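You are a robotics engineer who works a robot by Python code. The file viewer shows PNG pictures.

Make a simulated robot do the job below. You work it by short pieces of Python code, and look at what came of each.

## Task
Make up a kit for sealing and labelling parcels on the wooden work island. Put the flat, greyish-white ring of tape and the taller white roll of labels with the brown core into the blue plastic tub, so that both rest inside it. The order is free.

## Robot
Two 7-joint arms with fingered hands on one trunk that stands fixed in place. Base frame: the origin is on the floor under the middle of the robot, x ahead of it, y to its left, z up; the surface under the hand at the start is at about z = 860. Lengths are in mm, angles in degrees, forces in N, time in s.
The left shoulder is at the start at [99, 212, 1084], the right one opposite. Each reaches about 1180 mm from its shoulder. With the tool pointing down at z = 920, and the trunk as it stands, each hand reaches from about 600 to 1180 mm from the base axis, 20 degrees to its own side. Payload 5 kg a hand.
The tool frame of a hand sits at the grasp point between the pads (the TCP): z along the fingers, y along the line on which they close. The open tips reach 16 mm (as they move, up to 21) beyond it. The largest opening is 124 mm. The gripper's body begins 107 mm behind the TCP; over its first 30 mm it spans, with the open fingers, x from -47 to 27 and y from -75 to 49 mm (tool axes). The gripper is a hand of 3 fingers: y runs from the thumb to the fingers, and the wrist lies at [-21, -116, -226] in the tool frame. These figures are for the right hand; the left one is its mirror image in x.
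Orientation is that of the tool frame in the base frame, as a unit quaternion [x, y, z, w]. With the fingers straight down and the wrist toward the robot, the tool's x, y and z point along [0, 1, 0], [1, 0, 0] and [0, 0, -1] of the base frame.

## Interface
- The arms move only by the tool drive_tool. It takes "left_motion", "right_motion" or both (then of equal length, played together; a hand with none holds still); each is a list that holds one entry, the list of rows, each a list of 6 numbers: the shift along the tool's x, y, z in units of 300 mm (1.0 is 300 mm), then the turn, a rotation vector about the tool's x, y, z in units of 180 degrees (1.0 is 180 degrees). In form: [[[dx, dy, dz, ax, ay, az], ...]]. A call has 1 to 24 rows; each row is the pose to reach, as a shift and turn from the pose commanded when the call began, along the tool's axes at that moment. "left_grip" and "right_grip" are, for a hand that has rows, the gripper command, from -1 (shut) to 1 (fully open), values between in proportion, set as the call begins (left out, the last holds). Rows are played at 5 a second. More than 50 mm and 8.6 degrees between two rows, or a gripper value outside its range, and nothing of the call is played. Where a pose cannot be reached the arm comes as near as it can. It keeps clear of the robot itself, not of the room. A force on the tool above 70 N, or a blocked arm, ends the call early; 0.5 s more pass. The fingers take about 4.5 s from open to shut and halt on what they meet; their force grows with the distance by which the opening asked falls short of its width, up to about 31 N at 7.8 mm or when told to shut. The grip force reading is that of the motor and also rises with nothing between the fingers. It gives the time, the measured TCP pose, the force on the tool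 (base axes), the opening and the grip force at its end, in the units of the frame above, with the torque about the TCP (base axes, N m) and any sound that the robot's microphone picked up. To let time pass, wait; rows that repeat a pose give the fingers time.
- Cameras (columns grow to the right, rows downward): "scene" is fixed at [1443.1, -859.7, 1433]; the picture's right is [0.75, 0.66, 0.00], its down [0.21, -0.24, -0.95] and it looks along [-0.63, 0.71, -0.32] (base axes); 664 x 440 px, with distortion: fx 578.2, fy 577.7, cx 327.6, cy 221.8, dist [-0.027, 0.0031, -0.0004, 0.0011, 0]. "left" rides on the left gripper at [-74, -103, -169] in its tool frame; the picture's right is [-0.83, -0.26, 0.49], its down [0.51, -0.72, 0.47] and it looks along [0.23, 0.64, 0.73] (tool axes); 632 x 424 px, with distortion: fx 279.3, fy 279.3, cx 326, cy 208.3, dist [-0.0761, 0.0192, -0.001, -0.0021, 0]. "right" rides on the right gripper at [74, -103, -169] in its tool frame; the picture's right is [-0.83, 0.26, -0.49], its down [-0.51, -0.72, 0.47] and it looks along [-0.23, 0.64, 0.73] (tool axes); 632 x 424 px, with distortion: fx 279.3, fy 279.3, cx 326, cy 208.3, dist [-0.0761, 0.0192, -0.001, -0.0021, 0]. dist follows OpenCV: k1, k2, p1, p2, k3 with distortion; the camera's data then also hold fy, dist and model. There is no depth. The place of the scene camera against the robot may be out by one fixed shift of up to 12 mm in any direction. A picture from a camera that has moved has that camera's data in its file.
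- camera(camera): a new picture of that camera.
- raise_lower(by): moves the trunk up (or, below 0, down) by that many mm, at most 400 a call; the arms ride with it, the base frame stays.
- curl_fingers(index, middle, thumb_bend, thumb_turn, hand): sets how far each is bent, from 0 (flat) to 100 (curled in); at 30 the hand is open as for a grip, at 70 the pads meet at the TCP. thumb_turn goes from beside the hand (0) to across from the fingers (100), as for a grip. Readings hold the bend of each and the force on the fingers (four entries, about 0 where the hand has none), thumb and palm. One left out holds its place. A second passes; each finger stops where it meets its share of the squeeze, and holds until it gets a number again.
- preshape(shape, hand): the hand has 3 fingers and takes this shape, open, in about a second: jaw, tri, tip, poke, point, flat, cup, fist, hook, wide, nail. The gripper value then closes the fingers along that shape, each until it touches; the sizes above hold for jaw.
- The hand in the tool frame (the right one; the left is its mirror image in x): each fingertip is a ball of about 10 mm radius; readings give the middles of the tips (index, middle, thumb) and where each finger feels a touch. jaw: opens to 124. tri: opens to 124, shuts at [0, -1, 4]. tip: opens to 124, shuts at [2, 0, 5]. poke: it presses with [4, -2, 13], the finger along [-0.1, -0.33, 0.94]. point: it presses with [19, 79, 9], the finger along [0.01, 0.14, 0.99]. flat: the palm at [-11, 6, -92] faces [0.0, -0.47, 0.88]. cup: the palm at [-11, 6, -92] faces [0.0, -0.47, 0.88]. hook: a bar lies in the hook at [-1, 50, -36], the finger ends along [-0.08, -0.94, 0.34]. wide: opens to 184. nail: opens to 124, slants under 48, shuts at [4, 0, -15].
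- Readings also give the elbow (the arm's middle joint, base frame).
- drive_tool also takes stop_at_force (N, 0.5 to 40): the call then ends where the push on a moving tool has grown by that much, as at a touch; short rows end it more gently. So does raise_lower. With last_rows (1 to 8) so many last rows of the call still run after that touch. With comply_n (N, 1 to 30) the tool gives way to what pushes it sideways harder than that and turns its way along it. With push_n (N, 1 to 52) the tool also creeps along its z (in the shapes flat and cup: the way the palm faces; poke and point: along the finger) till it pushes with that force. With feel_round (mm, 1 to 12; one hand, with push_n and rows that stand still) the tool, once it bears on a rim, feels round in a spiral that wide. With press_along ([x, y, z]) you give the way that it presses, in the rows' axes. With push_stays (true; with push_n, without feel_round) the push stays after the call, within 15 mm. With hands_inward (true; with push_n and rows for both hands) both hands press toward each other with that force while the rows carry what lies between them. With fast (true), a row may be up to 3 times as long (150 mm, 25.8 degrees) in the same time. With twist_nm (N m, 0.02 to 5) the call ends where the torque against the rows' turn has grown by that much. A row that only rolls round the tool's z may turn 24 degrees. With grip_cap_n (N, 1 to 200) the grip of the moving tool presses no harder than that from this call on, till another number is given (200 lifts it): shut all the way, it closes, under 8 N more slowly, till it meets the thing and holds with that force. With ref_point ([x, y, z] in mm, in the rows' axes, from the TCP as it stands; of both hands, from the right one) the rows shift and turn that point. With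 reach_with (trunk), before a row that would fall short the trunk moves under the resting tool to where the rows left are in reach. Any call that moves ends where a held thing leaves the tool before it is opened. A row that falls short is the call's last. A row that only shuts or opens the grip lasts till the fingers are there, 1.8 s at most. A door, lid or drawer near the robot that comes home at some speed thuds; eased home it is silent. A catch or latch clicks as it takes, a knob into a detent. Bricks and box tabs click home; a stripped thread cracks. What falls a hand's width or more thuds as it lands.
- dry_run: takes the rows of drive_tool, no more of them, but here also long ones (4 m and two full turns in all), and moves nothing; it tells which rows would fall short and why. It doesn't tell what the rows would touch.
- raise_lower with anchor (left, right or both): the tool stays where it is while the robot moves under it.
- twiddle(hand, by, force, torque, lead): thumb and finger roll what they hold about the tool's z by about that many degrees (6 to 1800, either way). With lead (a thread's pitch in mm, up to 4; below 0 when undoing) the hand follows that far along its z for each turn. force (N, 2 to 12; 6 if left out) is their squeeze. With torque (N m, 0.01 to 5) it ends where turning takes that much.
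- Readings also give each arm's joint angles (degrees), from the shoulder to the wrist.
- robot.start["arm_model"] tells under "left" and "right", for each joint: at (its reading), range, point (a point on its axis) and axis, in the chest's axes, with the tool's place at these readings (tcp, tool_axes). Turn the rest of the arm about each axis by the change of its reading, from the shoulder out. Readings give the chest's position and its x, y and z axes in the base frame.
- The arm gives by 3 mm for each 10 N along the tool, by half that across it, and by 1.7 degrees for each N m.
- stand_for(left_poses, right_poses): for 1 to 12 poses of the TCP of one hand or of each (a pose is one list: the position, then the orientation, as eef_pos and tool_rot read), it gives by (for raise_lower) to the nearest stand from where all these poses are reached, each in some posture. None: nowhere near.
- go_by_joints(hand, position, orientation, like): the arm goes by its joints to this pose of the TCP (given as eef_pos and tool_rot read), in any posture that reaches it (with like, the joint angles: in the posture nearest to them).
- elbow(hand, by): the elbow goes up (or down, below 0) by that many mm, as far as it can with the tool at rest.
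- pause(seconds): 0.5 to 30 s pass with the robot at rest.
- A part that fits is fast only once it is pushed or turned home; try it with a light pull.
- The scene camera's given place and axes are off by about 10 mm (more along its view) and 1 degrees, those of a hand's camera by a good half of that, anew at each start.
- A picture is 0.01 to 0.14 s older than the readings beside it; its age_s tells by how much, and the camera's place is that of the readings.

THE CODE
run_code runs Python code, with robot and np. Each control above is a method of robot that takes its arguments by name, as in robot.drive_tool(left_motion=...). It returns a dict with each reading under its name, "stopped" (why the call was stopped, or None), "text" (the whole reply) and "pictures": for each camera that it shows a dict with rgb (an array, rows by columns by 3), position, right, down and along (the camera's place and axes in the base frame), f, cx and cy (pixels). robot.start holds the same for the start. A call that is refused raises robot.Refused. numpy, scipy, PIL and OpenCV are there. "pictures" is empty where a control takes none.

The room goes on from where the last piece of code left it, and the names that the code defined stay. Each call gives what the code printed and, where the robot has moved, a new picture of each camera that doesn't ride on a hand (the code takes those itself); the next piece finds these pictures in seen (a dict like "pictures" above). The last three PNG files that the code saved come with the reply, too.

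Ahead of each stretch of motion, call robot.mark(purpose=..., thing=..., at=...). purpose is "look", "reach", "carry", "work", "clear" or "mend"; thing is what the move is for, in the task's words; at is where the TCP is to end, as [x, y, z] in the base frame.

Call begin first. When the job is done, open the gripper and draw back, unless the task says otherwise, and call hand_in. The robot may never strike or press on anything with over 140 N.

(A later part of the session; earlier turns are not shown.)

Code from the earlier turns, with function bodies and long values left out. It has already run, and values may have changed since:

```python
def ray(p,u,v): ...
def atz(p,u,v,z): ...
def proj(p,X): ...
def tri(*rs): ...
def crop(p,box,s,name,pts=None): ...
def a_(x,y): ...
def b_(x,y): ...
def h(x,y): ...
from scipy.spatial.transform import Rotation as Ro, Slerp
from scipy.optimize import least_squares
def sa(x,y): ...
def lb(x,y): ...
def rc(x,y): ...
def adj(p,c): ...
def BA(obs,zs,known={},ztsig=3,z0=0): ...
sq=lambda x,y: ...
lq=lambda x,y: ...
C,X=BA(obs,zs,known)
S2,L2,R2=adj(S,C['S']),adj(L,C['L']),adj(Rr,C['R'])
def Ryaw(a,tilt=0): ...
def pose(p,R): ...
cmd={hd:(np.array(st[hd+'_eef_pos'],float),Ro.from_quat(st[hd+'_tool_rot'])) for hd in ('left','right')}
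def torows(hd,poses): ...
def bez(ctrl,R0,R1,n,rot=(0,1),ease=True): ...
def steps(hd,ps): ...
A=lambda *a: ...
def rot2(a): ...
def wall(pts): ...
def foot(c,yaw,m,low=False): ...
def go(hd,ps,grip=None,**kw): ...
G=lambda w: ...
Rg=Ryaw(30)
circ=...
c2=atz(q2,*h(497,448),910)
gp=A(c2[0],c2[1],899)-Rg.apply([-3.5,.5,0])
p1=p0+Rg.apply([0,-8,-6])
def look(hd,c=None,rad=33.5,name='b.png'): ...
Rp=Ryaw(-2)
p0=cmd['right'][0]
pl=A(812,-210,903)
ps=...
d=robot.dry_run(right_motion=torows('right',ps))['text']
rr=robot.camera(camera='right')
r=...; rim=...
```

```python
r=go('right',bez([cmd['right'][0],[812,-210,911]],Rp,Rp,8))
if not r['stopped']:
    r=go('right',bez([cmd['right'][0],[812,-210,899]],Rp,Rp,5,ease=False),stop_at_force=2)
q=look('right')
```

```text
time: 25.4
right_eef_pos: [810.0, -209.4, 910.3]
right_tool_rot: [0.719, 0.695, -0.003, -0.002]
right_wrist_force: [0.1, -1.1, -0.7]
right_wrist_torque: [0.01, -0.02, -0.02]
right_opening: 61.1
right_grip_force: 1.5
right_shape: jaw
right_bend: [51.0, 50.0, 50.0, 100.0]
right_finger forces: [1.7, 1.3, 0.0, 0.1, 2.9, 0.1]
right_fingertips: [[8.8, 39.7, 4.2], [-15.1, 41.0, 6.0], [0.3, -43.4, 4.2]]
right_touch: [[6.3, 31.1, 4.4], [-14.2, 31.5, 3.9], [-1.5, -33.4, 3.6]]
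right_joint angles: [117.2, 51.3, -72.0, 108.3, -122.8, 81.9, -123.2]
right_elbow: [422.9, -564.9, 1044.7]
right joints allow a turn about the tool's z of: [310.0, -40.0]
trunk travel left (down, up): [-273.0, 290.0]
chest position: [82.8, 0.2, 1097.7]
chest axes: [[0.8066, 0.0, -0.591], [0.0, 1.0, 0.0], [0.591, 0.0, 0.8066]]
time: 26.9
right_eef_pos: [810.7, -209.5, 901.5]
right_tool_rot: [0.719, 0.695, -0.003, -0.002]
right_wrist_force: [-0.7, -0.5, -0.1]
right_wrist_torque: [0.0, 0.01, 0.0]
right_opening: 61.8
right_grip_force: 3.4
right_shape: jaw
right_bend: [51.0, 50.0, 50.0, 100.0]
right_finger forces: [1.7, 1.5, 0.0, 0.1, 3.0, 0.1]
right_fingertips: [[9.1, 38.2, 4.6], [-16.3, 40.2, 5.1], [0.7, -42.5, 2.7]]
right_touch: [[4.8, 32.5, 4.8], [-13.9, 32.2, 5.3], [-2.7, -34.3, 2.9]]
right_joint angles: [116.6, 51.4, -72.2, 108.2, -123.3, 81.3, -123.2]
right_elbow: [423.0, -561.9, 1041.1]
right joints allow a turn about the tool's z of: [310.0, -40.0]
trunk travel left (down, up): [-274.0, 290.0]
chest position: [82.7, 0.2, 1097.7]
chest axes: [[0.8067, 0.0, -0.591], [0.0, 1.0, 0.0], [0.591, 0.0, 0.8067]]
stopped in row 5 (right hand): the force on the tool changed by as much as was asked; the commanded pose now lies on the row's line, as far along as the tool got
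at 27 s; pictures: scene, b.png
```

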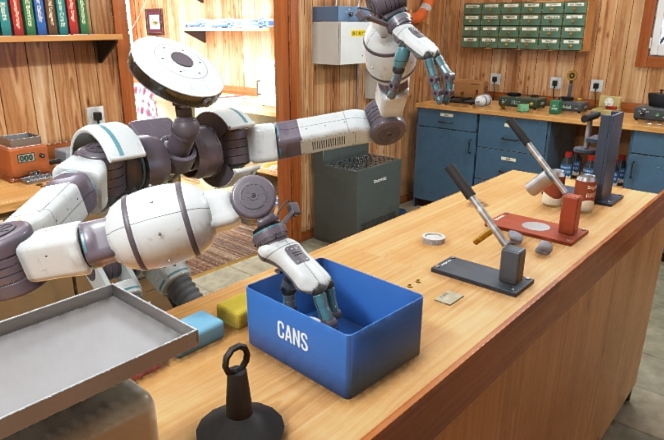

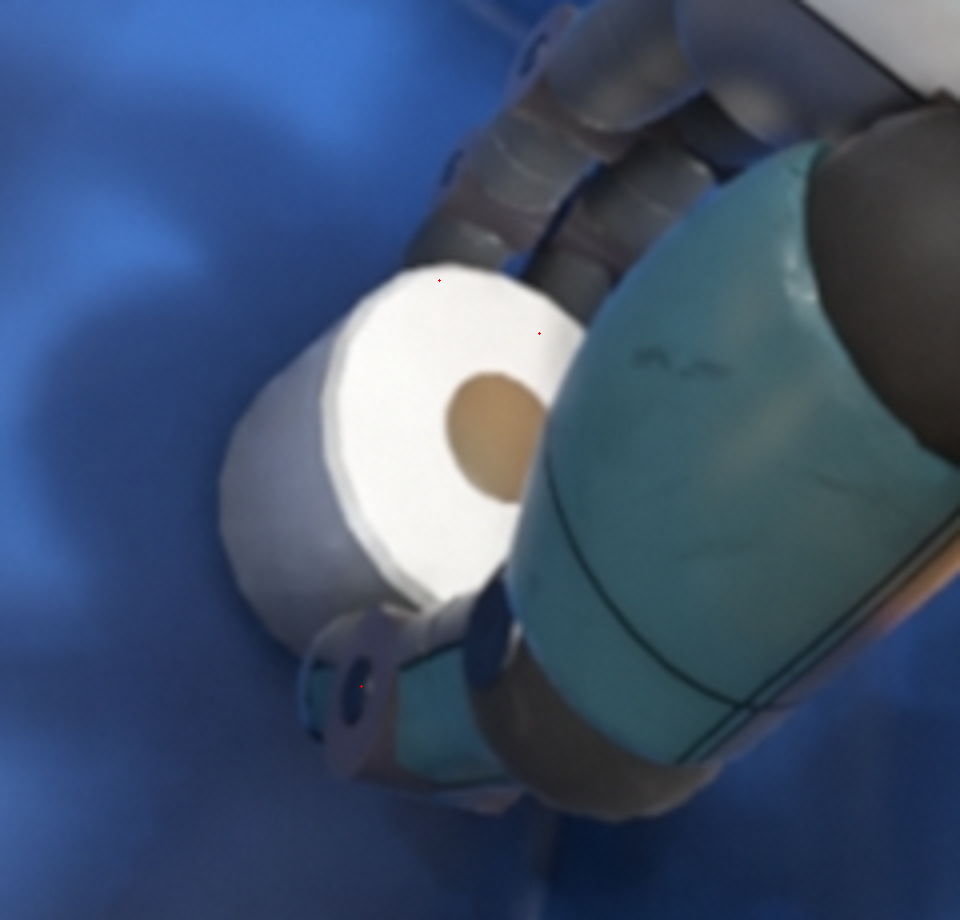

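```python
cmd['right']=(A(812,-210,902),Rp)
p0=cmd['right'][0]; pe=A(700,-370,1190)
ps=bez([p0,p0+[0,0,150],p0+[0,0,230],pe],Rp,Rp,13)
print(steps('right',ps),[p.round().tolist() for p,_ in ps])
d=robot.dry_run(right_motion=torows('right',ps))['text']; print(d)
ring=A(682.5,436,875.5); Rl=Ryaw(0)
pl_=bez([cmd['left'][0],[665,425,1210],[682,434,1100],[682,434,945]],cmd['left'][1],Rl,13)
d2=robot.dry_run(left_motion=torows('left',pl_))['text']; print(steps('left',pl_),d2)
if d.startswith('every'):
    robot.mark(purpose='clear',thing='white roll of labels',at=list(map(float,pe)))
    r=go('right',[cmd['right']],G(86))
    r=go('right',ps)
    crop(robot.camera(camera='right')['pictures']['right'],(0,0,632,424),2,'a.png')
    if d2.startswith('every') and not r['stopped']:
        robot.mark(purpose='reach',thing='ring of tape',at=[682,434,877])
        r=go('left',pl_,G(88))
        q=look('left',ring,32)
```

```text
(np.float64(35.454662513430605), np.float64(0.0)) [[812.0, -210.0, 916.0], [812.0, -210.0, 949.0], [811.0, -211.0, 984.0], [809.0, -214.0, 1020.0], [804.0, -221.0, 1054.0], [796.0, -233.0, 1086.0], [784.0, -250.0, 1115.0], [768.0, -272.0, 1137.0], [751.0, -297.0, 1156.0], [732.0, -324.0, 1170.0], [716.0, -347.0, 1181.0], [705.0, -363.0, 1187.0], [700.0, -370.0, 1190.0]]
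every row is in reach
right fingertips at the last pose, as now bent (base frame): [[740.0, -363.0, 1187.0], [740.0, -388.0, 1187.0], [658.0, -369.0, 1189.0]]
(np.float64(32.53914118762973), np.float64(0.0)) every row is in reach
left fingertips at the last pose, as now bent (base frame): [[753.0, 424.0, 941.0], [753.0, 449.0, 940.0], [610.0, 433.0, 943.0]]
time: 28.3
right_eef_pos: [812.3, -211.0, 901.4]
right_tool_rot: [0.719, 0.695, -0.003, -0.002]
right_wrist_force: [-0.3, -0.5, 0.2]
right_mean force: [-0.13, 0.04, -0.37]
right_wrist_torque: [-0.01, 0.01, 0.0]
right_opening: 84.8
right_grip_force: 0.0
right_shape: jaw
right_bend: [42.0, 43.0, 43.0, 99.0]
right_finger forces: [0.0, 0.1, 0.0, 0.1, 0.1, 0.1]
right_fingertips: [[8.8, 52.0, 4.1], [-15.5, 51.6, 5.0], [-0.7, -54.9, 3.9]]
right_joint angles: [116.6, 51.4, -72.2, 108.1, -123.3, 81.2, -123.3]
right_elbow: [423.0, -561.9, 1041.1]
right joints allow a turn about the tool's z of: [310.0, -40.0]
trunk travel left (down, up): [-274.0, 290.0]
chest position: [82.6, 0.2, 1097.8]
chest axes: [[0.8068, 0.0, -0.5908], [0.0, 1.0, 0.0], [0.5908, 0.0, 0.8068]]
time: 31.4
right_eef_pos: [700.7, -371.7, 1190.8]
right_tool_rot: [0.719, 0.695, -0.001, -0.001]
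right_wrist_force: [0.3, -0.2, 0.0]
right_wrist_torque: [0.01, -0.02, -0.02]
right_opening: 85.1
right_grip_force: 0.1
right_shape: jaw
right_bend: [42.0, 43.0, 43.0, 99.0]
right_finger forces: [0.0, 0.1, 0.1, 0.0, 0.1, 0.1]
right_fingertips: [[8.8, 52.0, 4.1], [-15.5, 51.6, 5.0], [-0.7, -54.9, 3.9]]
right_joint angles: [134.5, 63.8, -57.4, 105.8, -100.9, 100.3, -140.9]
right_elbow: [333.0, -628.7, 1139.5]
right joints allow a turn about the tool's z of: [60.0, -30.0]
trunk travel left (down, up): [-274.0, 290.0]
chest position: [82.3, 1.2, 1100.6]
chest axes: [[0.8085, -0.0002, -0.5885], [0.0001, 1.0, -0.0002], [0.5885, 0.0001, 0.8085]]
time: 34.3
left_eef_pos: [682.9, 430.9, 944.7]
left_tool_rot: [0.707, 0.707, 0.0, 0.0]
left_wrist_force: [-1.2, -0.4, 0.6]
left_wrist_torque: [0.01, -0.01, -0.01]
left_opening: 85.5
left_grip_force: 0.1
left_shape: jaw
left_bend: [41.0, 42.0, 43.0, 99.0]
left_finger forces: [0.1, 0.1, 0.0, 0.1, 0.0, 0.0]
left_fingertips: [[-8.0, 53.6, 4.6], [14.2, 52.7, 4.9], [0.5, -55.5, 3.5]]
left_joint angles: [107.8, 81.5, -58.8, 118.5, 71.8, -72.8, 37.6]
left_elbow: [200.9, 683.4, 1071.9]
left joints allow a turn about the tool's z of: [200.0, -140.0]
trunk travel left (down, up): [-274.0, 290.0]
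chest position: [83.7, -0.2, 1097.4]
chest axes: [[0.8069, 0.0, -0.5907], [0.0, 1.0, 0.0], [0.5907, 0.0, 0.8069]]
at 34 s; pictures: scene, a.png, b.png
```

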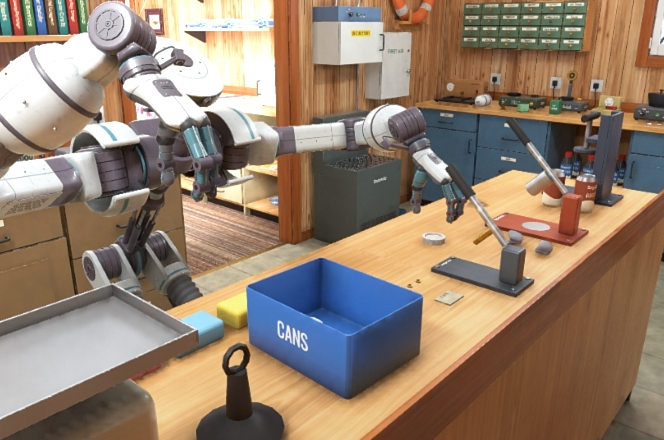

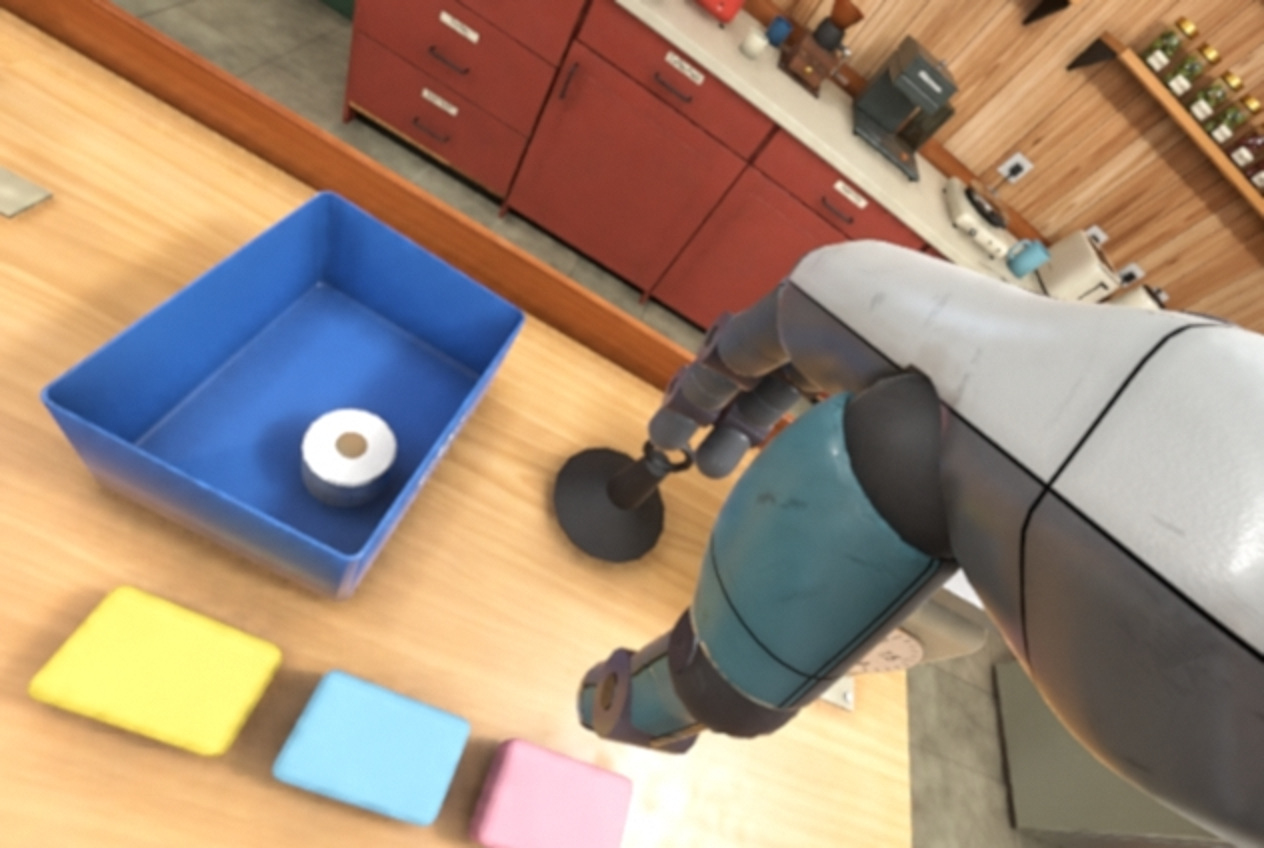

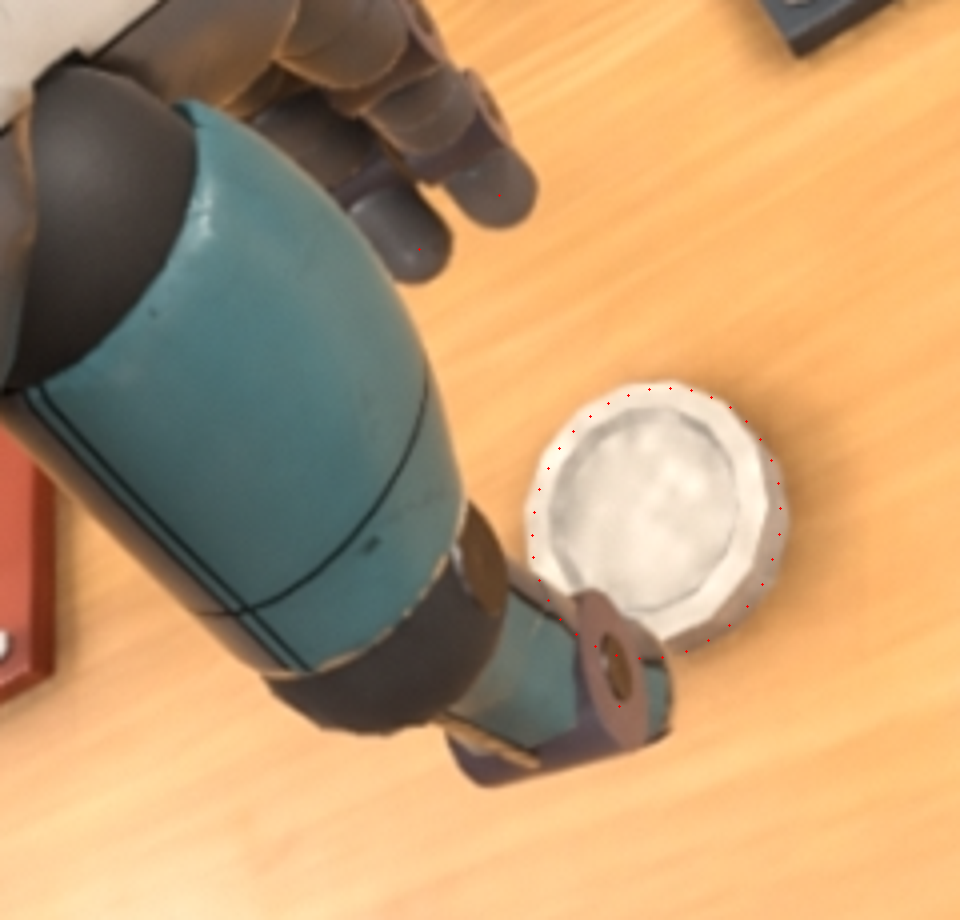

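```python
lc=lambda x,y:(192+x/4-.5,160+y/4-.5)
edge=[(525,520),(535,470),(570,417),(625,385),(680,383),(722,402),(755,445),(767,500),(752,560),(712,615),(665,641),(535,565)]
E=np.array([atz(q,*lc(*e),875.5)[:2] for e in edge])
s=least_squares(lambda x:np.linalg.norm(E-x[:2],axis=1)-x[2],[682,436,31]); print(s.x,s.fun.round(1))
print(tri(ray(q,*proj(q,[*s.x[:2],875.5])[0]),ray(S2,*a_(988,211)),ray(L2,*b_(212,424))))
rc_=A(*s.x[:2],875.5)
crop(q,(300,235,410,345),8,'b.png',proj(q,np.r_[circ(rc_,s.x[2]),circ(rc_-[0,0,15.5],s.x[2])]))
print(robot.dry_run(left_motion=[[[0]*6]])['text'], cmd['left'][0])
print(robot.camera(camera='left')['text'])
sc=adj(seen['scene'],C['S']);T=Ro.from_quat(r['left_tool_rot']).apply(r['left_fingertips'])+r['left_eef_pos']
crop(sc,(390,170,490,260),9,'a.png',proj(sc,np.r_[circ(rc_,s.x[2]),T]))
```

```text
[686.27361595 437.38423917  31.51534386] [ 0.1  0.3  0.3  0.  -0.1 -0.1 -0.2  0.1 -0.3  0.2  0.5 -0.9]
(array([683.9, 435.5, 876.7]), [2.1, 0.4, 1.8])
every row is in reach
left fingertips at the last pose, as now bent (base frame): [[736.0, 425.0, 940.0], [735.0, 448.0, 940.0], [627.0, 433.0, 942.0]] [682. 434. 945.]
taken
at 34 s; pictures: scene, b.png, a.png
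```

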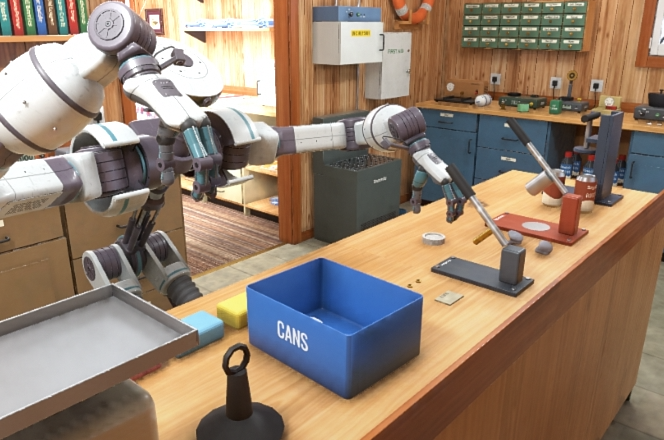

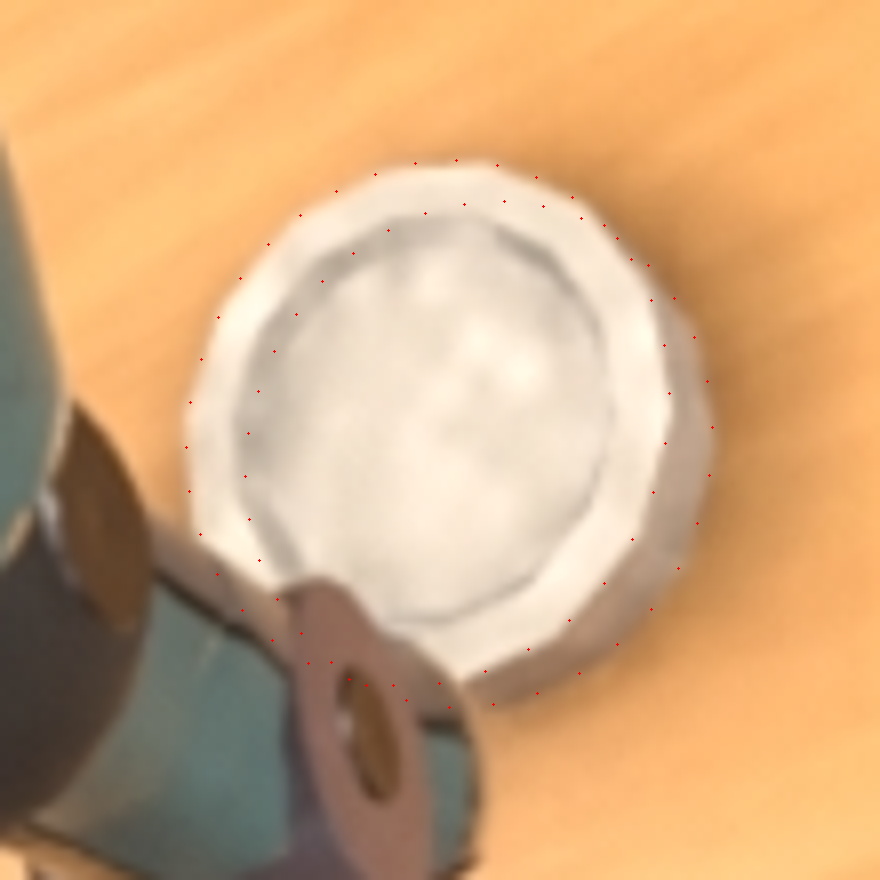

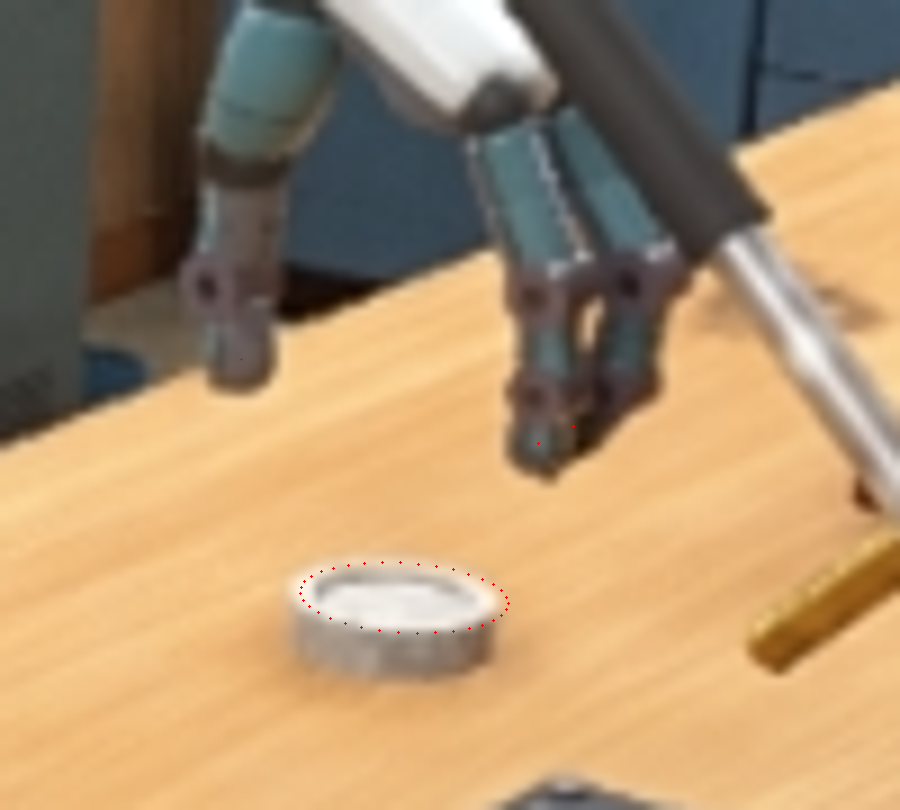

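```python
robot.mark(purpose='reach',thing='ring of tape',at=[685,433.5,877])
r=go('left',bez([cmd['left'][0],[685,433.5,920],[685,433.5,886]],Rl,Rl,4))
r=go('left',bez([cmd['left'][0],[685,433.5,877]],Rl,Rl,3,ease=False),stop_at_force=3)
q=look('left',A(685,436.5,875.5),31.5)
```

```text
time: 35.7
left_eef_pos: [684.2, 432.3, 885.5]
left_tool_rot: [0.706, 0.708, 0.0, 0.0]
left_wrist_force: [0.5, 0.7, -0.4]
left_wrist_torque: [0.0, -0.01, 0.04]
left_opening: 85.5
left_grip_force: 0.1
left_shape: jaw
left_bend: [41.0, 42.0, 43.0, 99.0]
left_finger forces: [0.0, 0.0, 0.1, 0.1, 0.0, 0.0]
left_fingertips: [[-8.0, 53.6, 4.6], [14.2, 52.7, 4.9], [0.5, -55.5, 3.5]]
left_joint angles: [102.4, 82.4, -60.9, 119.0, 67.4, -66.6, 39.4]
left_elbow: [194.0, 679.5, 1064.6]
left joints allow a turn about the tool's z of: [200.0, -130.0]
trunk travel left (down, up): [-274.0, 290.0]
chest position: [83.4, -0.3, 1097.4]
chest axes: [[0.807, 0.0001, -0.5905], [0.0, 1.0, 0.0001], [0.5905, 0.0, 0.807]]
time: 36.6
left_eef_pos: [685.4, 432.5, 878.3]
left_tool_rot: [0.707, 0.707, 0.0, 0.0]
left_wrist_force: [0.2, 0.3, -0.2]
left_wrist_torque: [0.01, 0.0, 0.0]
left_opening: 85.5
left_grip_force: 0.1
left_shape: jaw
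left_bend: [41.0, 42.0, 43.0, 99.0]
left_finger forces: [0.0, 0.0, 0.0, 0.0, 0.1, 0.1]
left_fingertips: [[-8.0, 53.6, 4.6], [14.2, 52.7, 4.9], [0.5, -55.5, 3.5]]
left_joint angles: [101.7, 82.5, -61.2, 119.0, 66.7, -65.8, 39.7]
left_elbow: [193.9, 683.3, 1060.7]
left joints allow a turn about the tool's z of: [200.0, -130.0]
trunk travel left (down, up): [-274.0, 290.0]
chest position: [83.4, -0.2, 1097.4]
chest axes: [[0.807, 0.0, -0.5905], [0.0, 1.0, 0.0], [0.5905, 0.0, 0.807]]
at 37 s; pictures: scene, b.png
```

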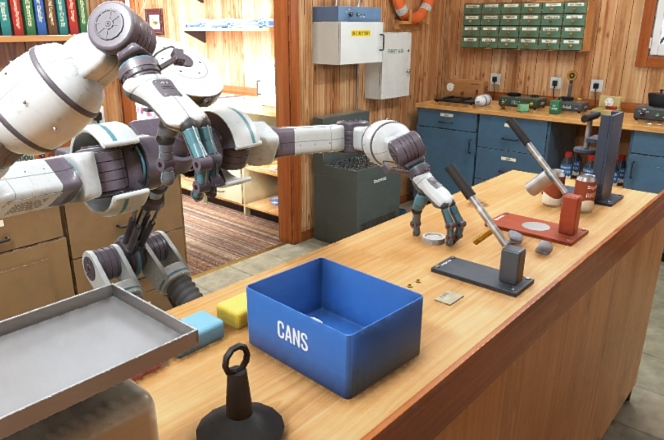

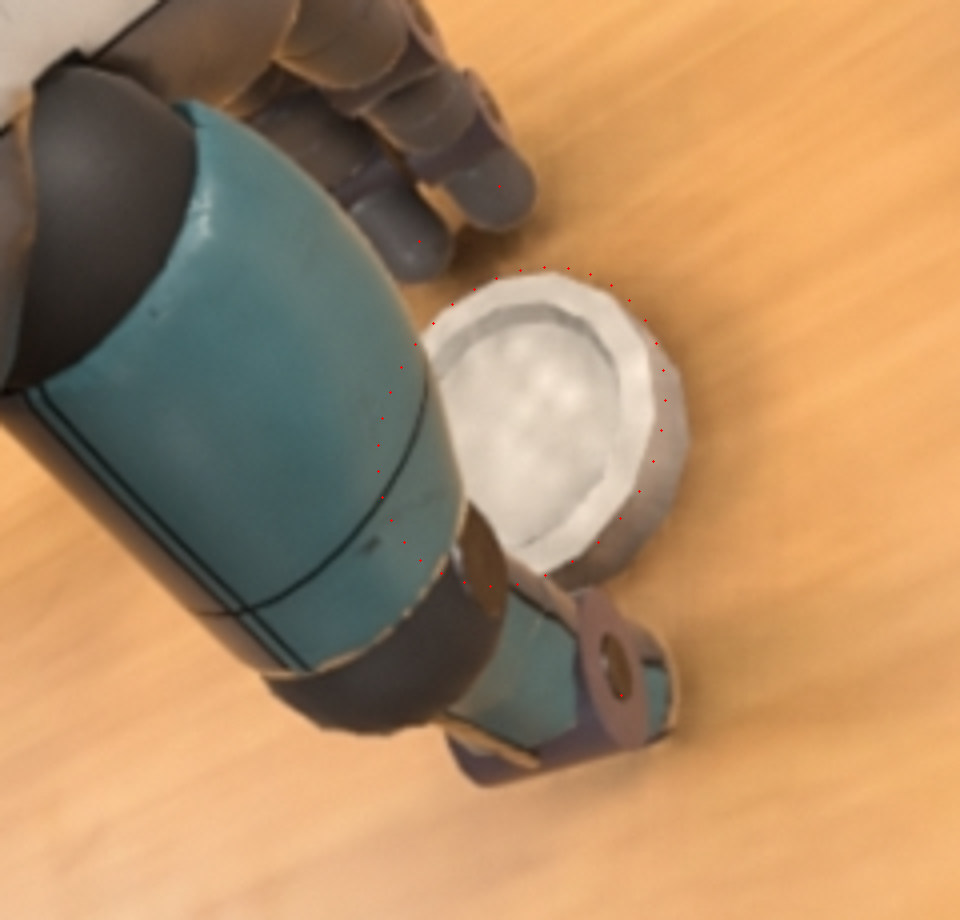

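```python
r=go('left',bez([cmd['left'][0],[685,434,875.3]],Rl,Rl,5,ease=False),G(55.5),grip_cap_n=10)
q=look('left',A(685,436.5,875.5),31.5)
```

```text
time: 39.3
left_eef_pos: [685.4, 432.4, 877.5]
left_tool_rot: [0.706, 0.708, 0.001, 0.001]
left_wrist_force: [1.4, -0.2, 2.5]
left_wrist_torque: [-0.01, -0.03, -0.05]
left_opening: 55.1
left_grip_force: 0.3
left_shape: jaw
left_bend: [53.0, 52.0, 52.0, 100.0]
left_finger forces: [0.9, 1.4, 0.0, 0.0, 1.3, 0.1]
left_fingertips: [[-8.3, 37.7, 4.9], [14.5, 37.1, 4.4], [0.5, -38.7, 3.5]]
left_touch: [[-4.1, 29.4, 4.6], [12.6, 29.8, 4.9], [3.5, -30.9, 4.1]]
left_joint angles: [101.6, 82.5, -61.2, 119.1, 66.6, -65.6, 39.8]
left_elbow: [193.2, 684.7, 1064.6]
left joints allow a turn about the tool's z of: [200.0, -130.0]
trunk travel left (down, up): [-274.0, 290.0]
chest position: [83.3, -0.4, 1097.4]
chest axes: [[0.8071, 0.0001, -0.5905], [0.0, 1.0, 0.0002], [0.5905, -0.0001, 0.8071]]
at 39 s; pictures: scene, b.png
```

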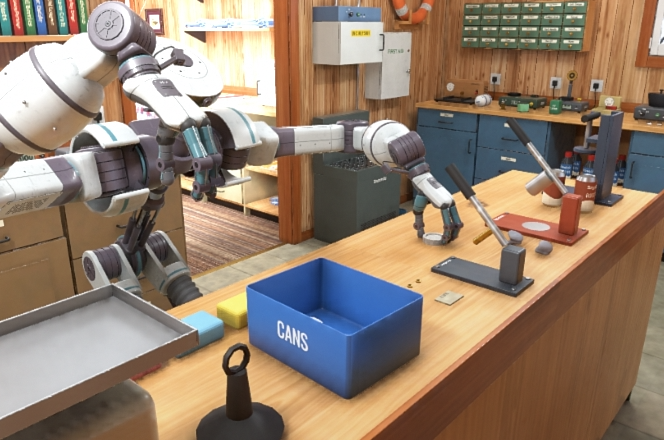

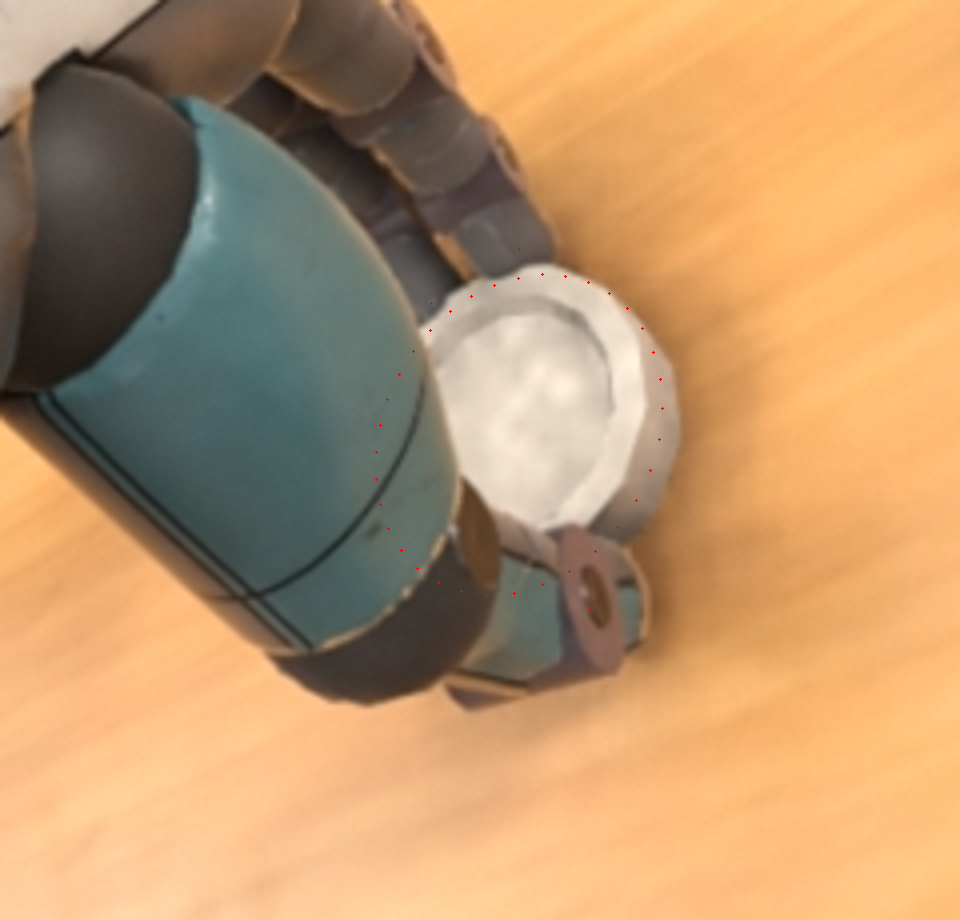

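```python
r=go('left',[cmd['left']],G(52))
q=look('left',A(685,436.5,875.5),31.5)
Rq=Ryaw(-15)
p0=cmd['left'][0]; pl=A(868,-147,881)
ps=bez([p0,p0+[0,0,110],[590,430,1030],[560,260,1050],[700,20,1050],[pl[0]-15,pl[1]+20,1050],[pl[0],pl[1],1020]],Rl,Rq,23,rot=(.15,.8))
print(steps('left',ps)); print([p.round().tolist() for p,_ in ps])
d=robot.dry_run(left_motion=torows('left',ps))['text']; print(d)
print(robot.dry_run(left_motion=torows('left',ps+[(pl,Rq)]))['text'])
hand=A([0,72,0],[30,75,-50],[-30,75,-50],[30,55,-107],[-30,55,-107],[40,20,-150],[-30,20,-150],[21,-70,-226])
lev=np.linspace(A(795,300,1113),A(950,298,960),30)
print(min(np.linalg.norm((R.apply(hand)+p)[:,None]-lev,axis=2).min() for p,R in ps))
```

```text
time: 40.2
left_eef_pos: [685.0, 432.8, 877.0]
left_tool_rot: [0.707, 0.707, 0.001, 0.001]
left_wrist_force: [1.0, -1.0, 1.8]
left_mean force: [0.41, -0.31, 1.57]
left_wrist_torque: [0.04, 0.01, -0.03]
left_opening: 53.2
left_grip_force: 7.4
left_shape: jaw
left_bend: [54.0, 53.0, 53.0, 100.0]
left_finger forces: [4.4, 3.5, 0.1, 0.1, 7.6, 0.0]
left_fingertips: [[-8.9, 34.9, 6.1], [16.2, 36.8, 4.5], [0.1, -38.7, 3.1]]
left_touch: [[-6.4, 27.8, 5.8], [13.4, 29.5, 4.8], [3.0, -29.6, 2.9]]
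left_joint angles: [101.5, 82.6, -61.2, 119.1, 66.6, -65.5, 39.7]
left_elbow: [194.3, 684.5, 1062.3]
left joints allow a turn about the tool's z of: [200.0, -130.0]
trunk travel left (down, up): [-274.0, 290.0]
chest position: [83.3, -0.3, 1097.5]
chest axes: [[0.8071, 0.0001, -0.5904], [0.0, 1.0, 0.0001], [0.5904, -0.0001, 0.8071]]
(np.float64(38.94715930123641), np.float64(1.187801792031408))
[[685.0, 434.0, 887.0], [681.0, 433.0, 909.0], [670.0, 428.0, 941.0], [653.0, 413.0, 972.0], [638.0, 386.0, 995.0], [631.0, 351.0, 1011.0], [629.0, 313.0, 1021.0], [633.0, 275.0, 1029.0], [641.0, 238.0, 1034.0], [652.0, 200.0, 1038.0], [665.0, 164.0, 1041.0], [680.0, 128.0, 1043.0], [697.0, 93.0, 1044.0], [716.0, 59.0, 1044.0], [736.0, 25.0, 1044.0], [757.0, -7.0, 1044.0], [779.0, -39.0, 1043.0], [803.0, -70.0, 1041.0], [824.0, -97.0, 1038.0], [842.0, -118.0, 1034.0], [856.0, -133.0, 1029.0], [864.0, -143.0, 1024.0], [868.0, -147.0, 1020.0]]
every row is in reach
left fingertips at the last pose, as now bent (base frame): [[900.0, -166.0, 1015.0], [909.0, -142.0, 1015.0], [832.0, -138.0, 1017.0]]
every row is in reach
left fingertips at the last pose, as now bent (base frame): [[900.0, -166.0, 876.0], [909.0, -142.0, 876.0], [832.0, -138.0, 878.0]]
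90.90910211228733
at 40 s; pictures: scene, b.png
```

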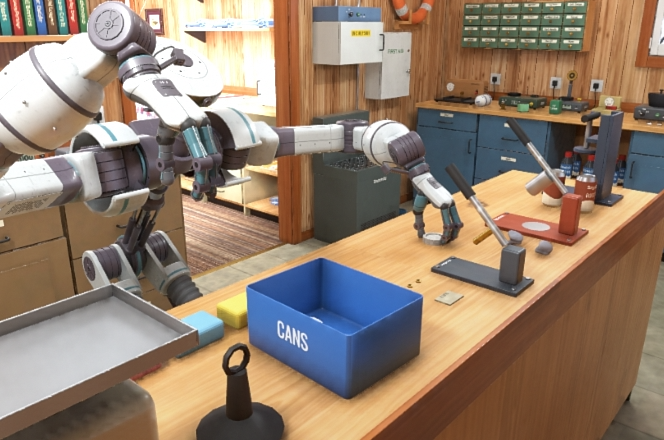

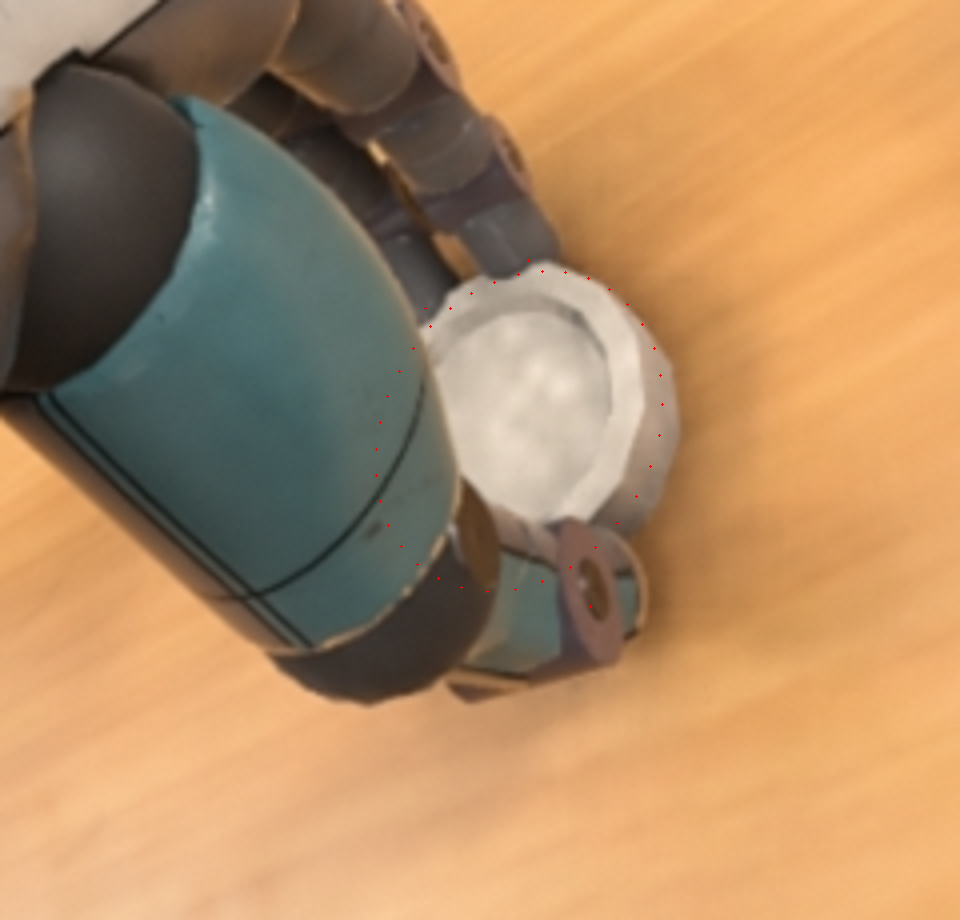

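```python
robot.mark(purpose='carry',thing='ring of tape',at=list(map(float,pl)))
r=go('left',ps)
q=adj(robot.camera(camera='left')['pictures']['left'],C['L'])
crop(q,(0,0,632,424),2,'b.png',proj(q,np.r_[rim,circ([pl[0],pl[1]+3,863],31)]))
q=adj(robot.camera(camera='right')['pictures']['right'],C['R'])
crop(q,(0,0,632,424),2,'a.png',proj(q,np.r_[rim,circ([pl[0],pl[1]+3,863],31)]))
ro=atz(q,*h(351,445),913); print(ro)
print(wall(foot(pl[:2],-15,-1)),np.linalg.norm(foot(pl[:2],-15,-1,True)-ro[:2],axis=1).min()-34,np.linalg.norm(pl[:2]-ro[:2])-65)
```

```text
time: 45.3
left_eef_pos: [870.2, -148.1, 1019.9]
left_tool_rot: [0.793, 0.609, -0.001, -0.001]
left_wrist_force: [1.0, 0.4, -0.5]
left_wrist_torque: [-0.04, 0.02, -0.02]
left_opening: 52.4
left_grip_force: 2.6
left_shape: jaw
left_bend: [53.0, 52.0, 53.0, 100.0]
left_finger forces: [2.1, 2.8, 0.0, 0.1, 3.9, 0.0]
left_fingertips: [[-7.5, 36.1, 5.7], [15.8, 37.2, 4.8], [0.4, -38.0, 4.0]]
left_touch: [[-4.7, 27.8, 5.3], [12.1, 29.3, 5.5], [3.7, -29.8, 4.0]]
left_joint angles: [127.3, 11.8, -71.2, 80.2, 58.8, -85.4, 49.6]
left_elbow: [573.7, 275.8, 1101.9]
left joints allow a turn about the tool's z of: [110.0, -110.0]
trunk travel left (down, up): [-274.0, 290.0]
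chest position: [84.1, 0.1, 1095.2]
chest axes: [[0.8062, -0.0001, -0.5916], [0.0001, 1.0, 0.0], [0.5916, 0.0, 0.8062]]
[ 809.24657979 -215.54436251  913.        ]
14.349267549115382 33.42253022478822 25.278978827562625
at 45 s; pictures: scene, b.png, a.png
```

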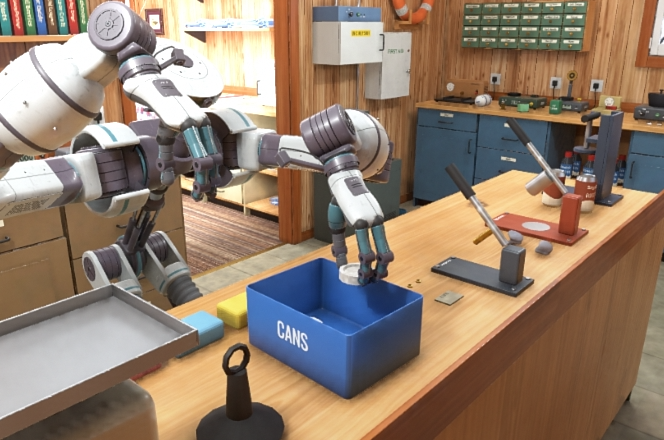

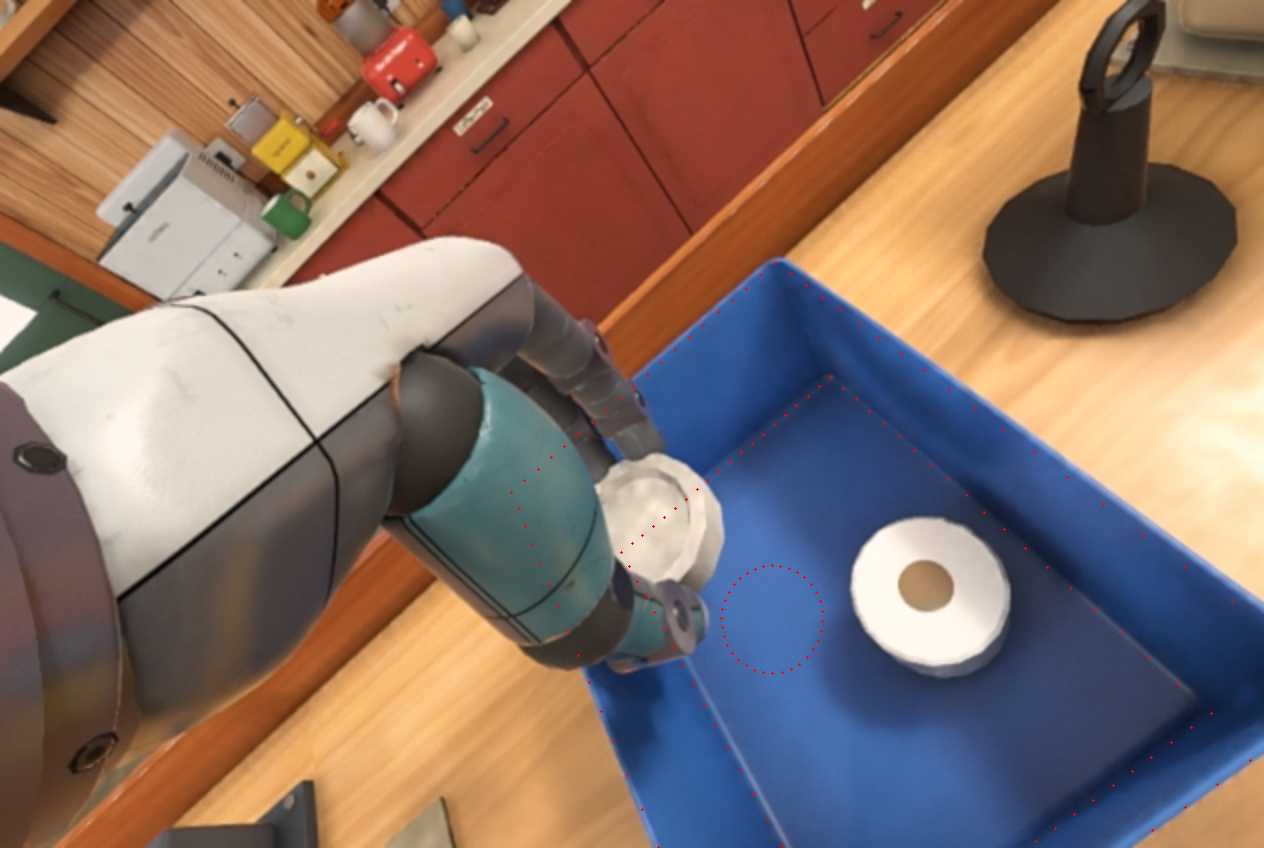

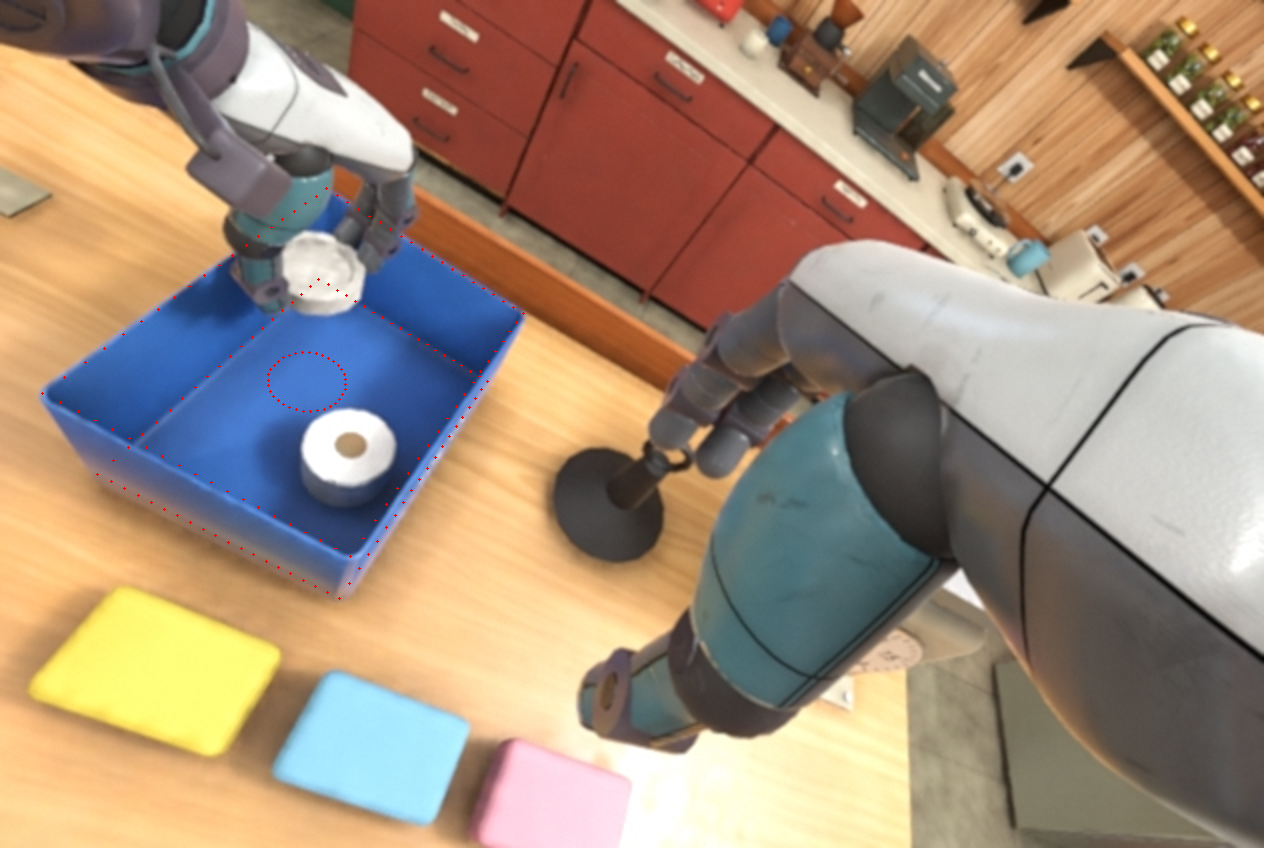

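```python
robot.mark(purpose='carry',thing='ring of tape',at=[864,-151,880])
r=go('left',bez([cmd['left'][0],[864,-151,960],[864,-151,889]],Rq,Rq,8))
if not r['stopped']:
    r=go('left',bez([cmd['left'][0],[864,-151,877]],Rq,Rq,5,ease=False),stop_at_force=2)
q=look('left')
```

```text
time: 47.4
left_eef_pos: [864.1, -152.2, 887.4]
left_tool_rot: [0.793, 0.61, 0.0, 0.0]
left_wrist_force: [0.0, -0.1, -0.3]
left_wrist_torque: [0.0, 0.02, -0.01]
left_opening: 52.9
left_grip_force: 9.0
left_shape: jaw
left_bend: [54.0, 52.0, 53.0, 100.0]
left_finger forces: [2.9, 3.0, 0.0, 0.1, 5.5, 0.0]
left_fingertips: [[-9.0, 35.6, 4.8], [15.8, 37.2, 4.8], [0.4, -38.0, 4.0]]
left_touch: [[-4.4, 27.7, 5.2], [13.3, 30.7, 4.4], [3.3, -30.2, 3.3]]
left_joint angles: [118.7, 13.7, -76.0, 84.4, 51.6, -79.1, 54.0]
left_elbow: [567.3, 291.9, 1033.7]
left joints allow a turn about the tool's z of: [120.0, -120.0]
trunk travel left (down, up): [-274.0, 290.0]
chest position: [82.2, 0.9, 1097.4]
chest axes: [[0.8068, 0.0, -0.5908], [0.0, 1.0, 0.0], [0.5908, 0.0, 0.8068]]
time: 49.1
left_eef_pos: [864.2, -152.3, 881.5]
left_tool_rot: [0.792, 0.611, 0.001, 0.001]
left_wrist_force: [1.3, 0.2, 1.2]
left_wrist_torque: [0.04, -0.05, 0.01]
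left_opening: 52.2
left_grip_force: 7.1
left_shape: jaw
left_bend: [54.0, 53.0, 53.0, 100.0]
left_finger forces: [4.0, 3.4, 0.1, 0.0, 6.9, 0.0]
left_fingertips: [[-9.1, 33.9, 5.0], [15.1, 35.9, 5.1], [0.5, -38.0, 3.2]]
left_touch: [[-6.0, 28.3, 4.6], [12.9, 28.1, 5.0], [2.2, -29.6, 2.8]]
left_joint angles: [118.1, 13.7, -76.1, 84.5, 51.0, -78.9, 54.1]
left_elbow: [570.3, 293.2, 1027.5]
left joints allow a turn about the tool's z of: [120.0, -120.0]
trunk travel left (down, up): [-274.0, 290.0]
chest position: [82.0, 1.0, 1097.4]
chest axes: [[0.8069, 0.0, -0.5907], [0.0, 1.0, -0.0001], [0.5907, 0.0001, 0.8069]]
stopped in row 5 (left hand): the force on the tool changed by as much as was asked; the commanded pose now lies on the row's line, as far along as the tool got
at 49 s; pictures: scene, b.png
```

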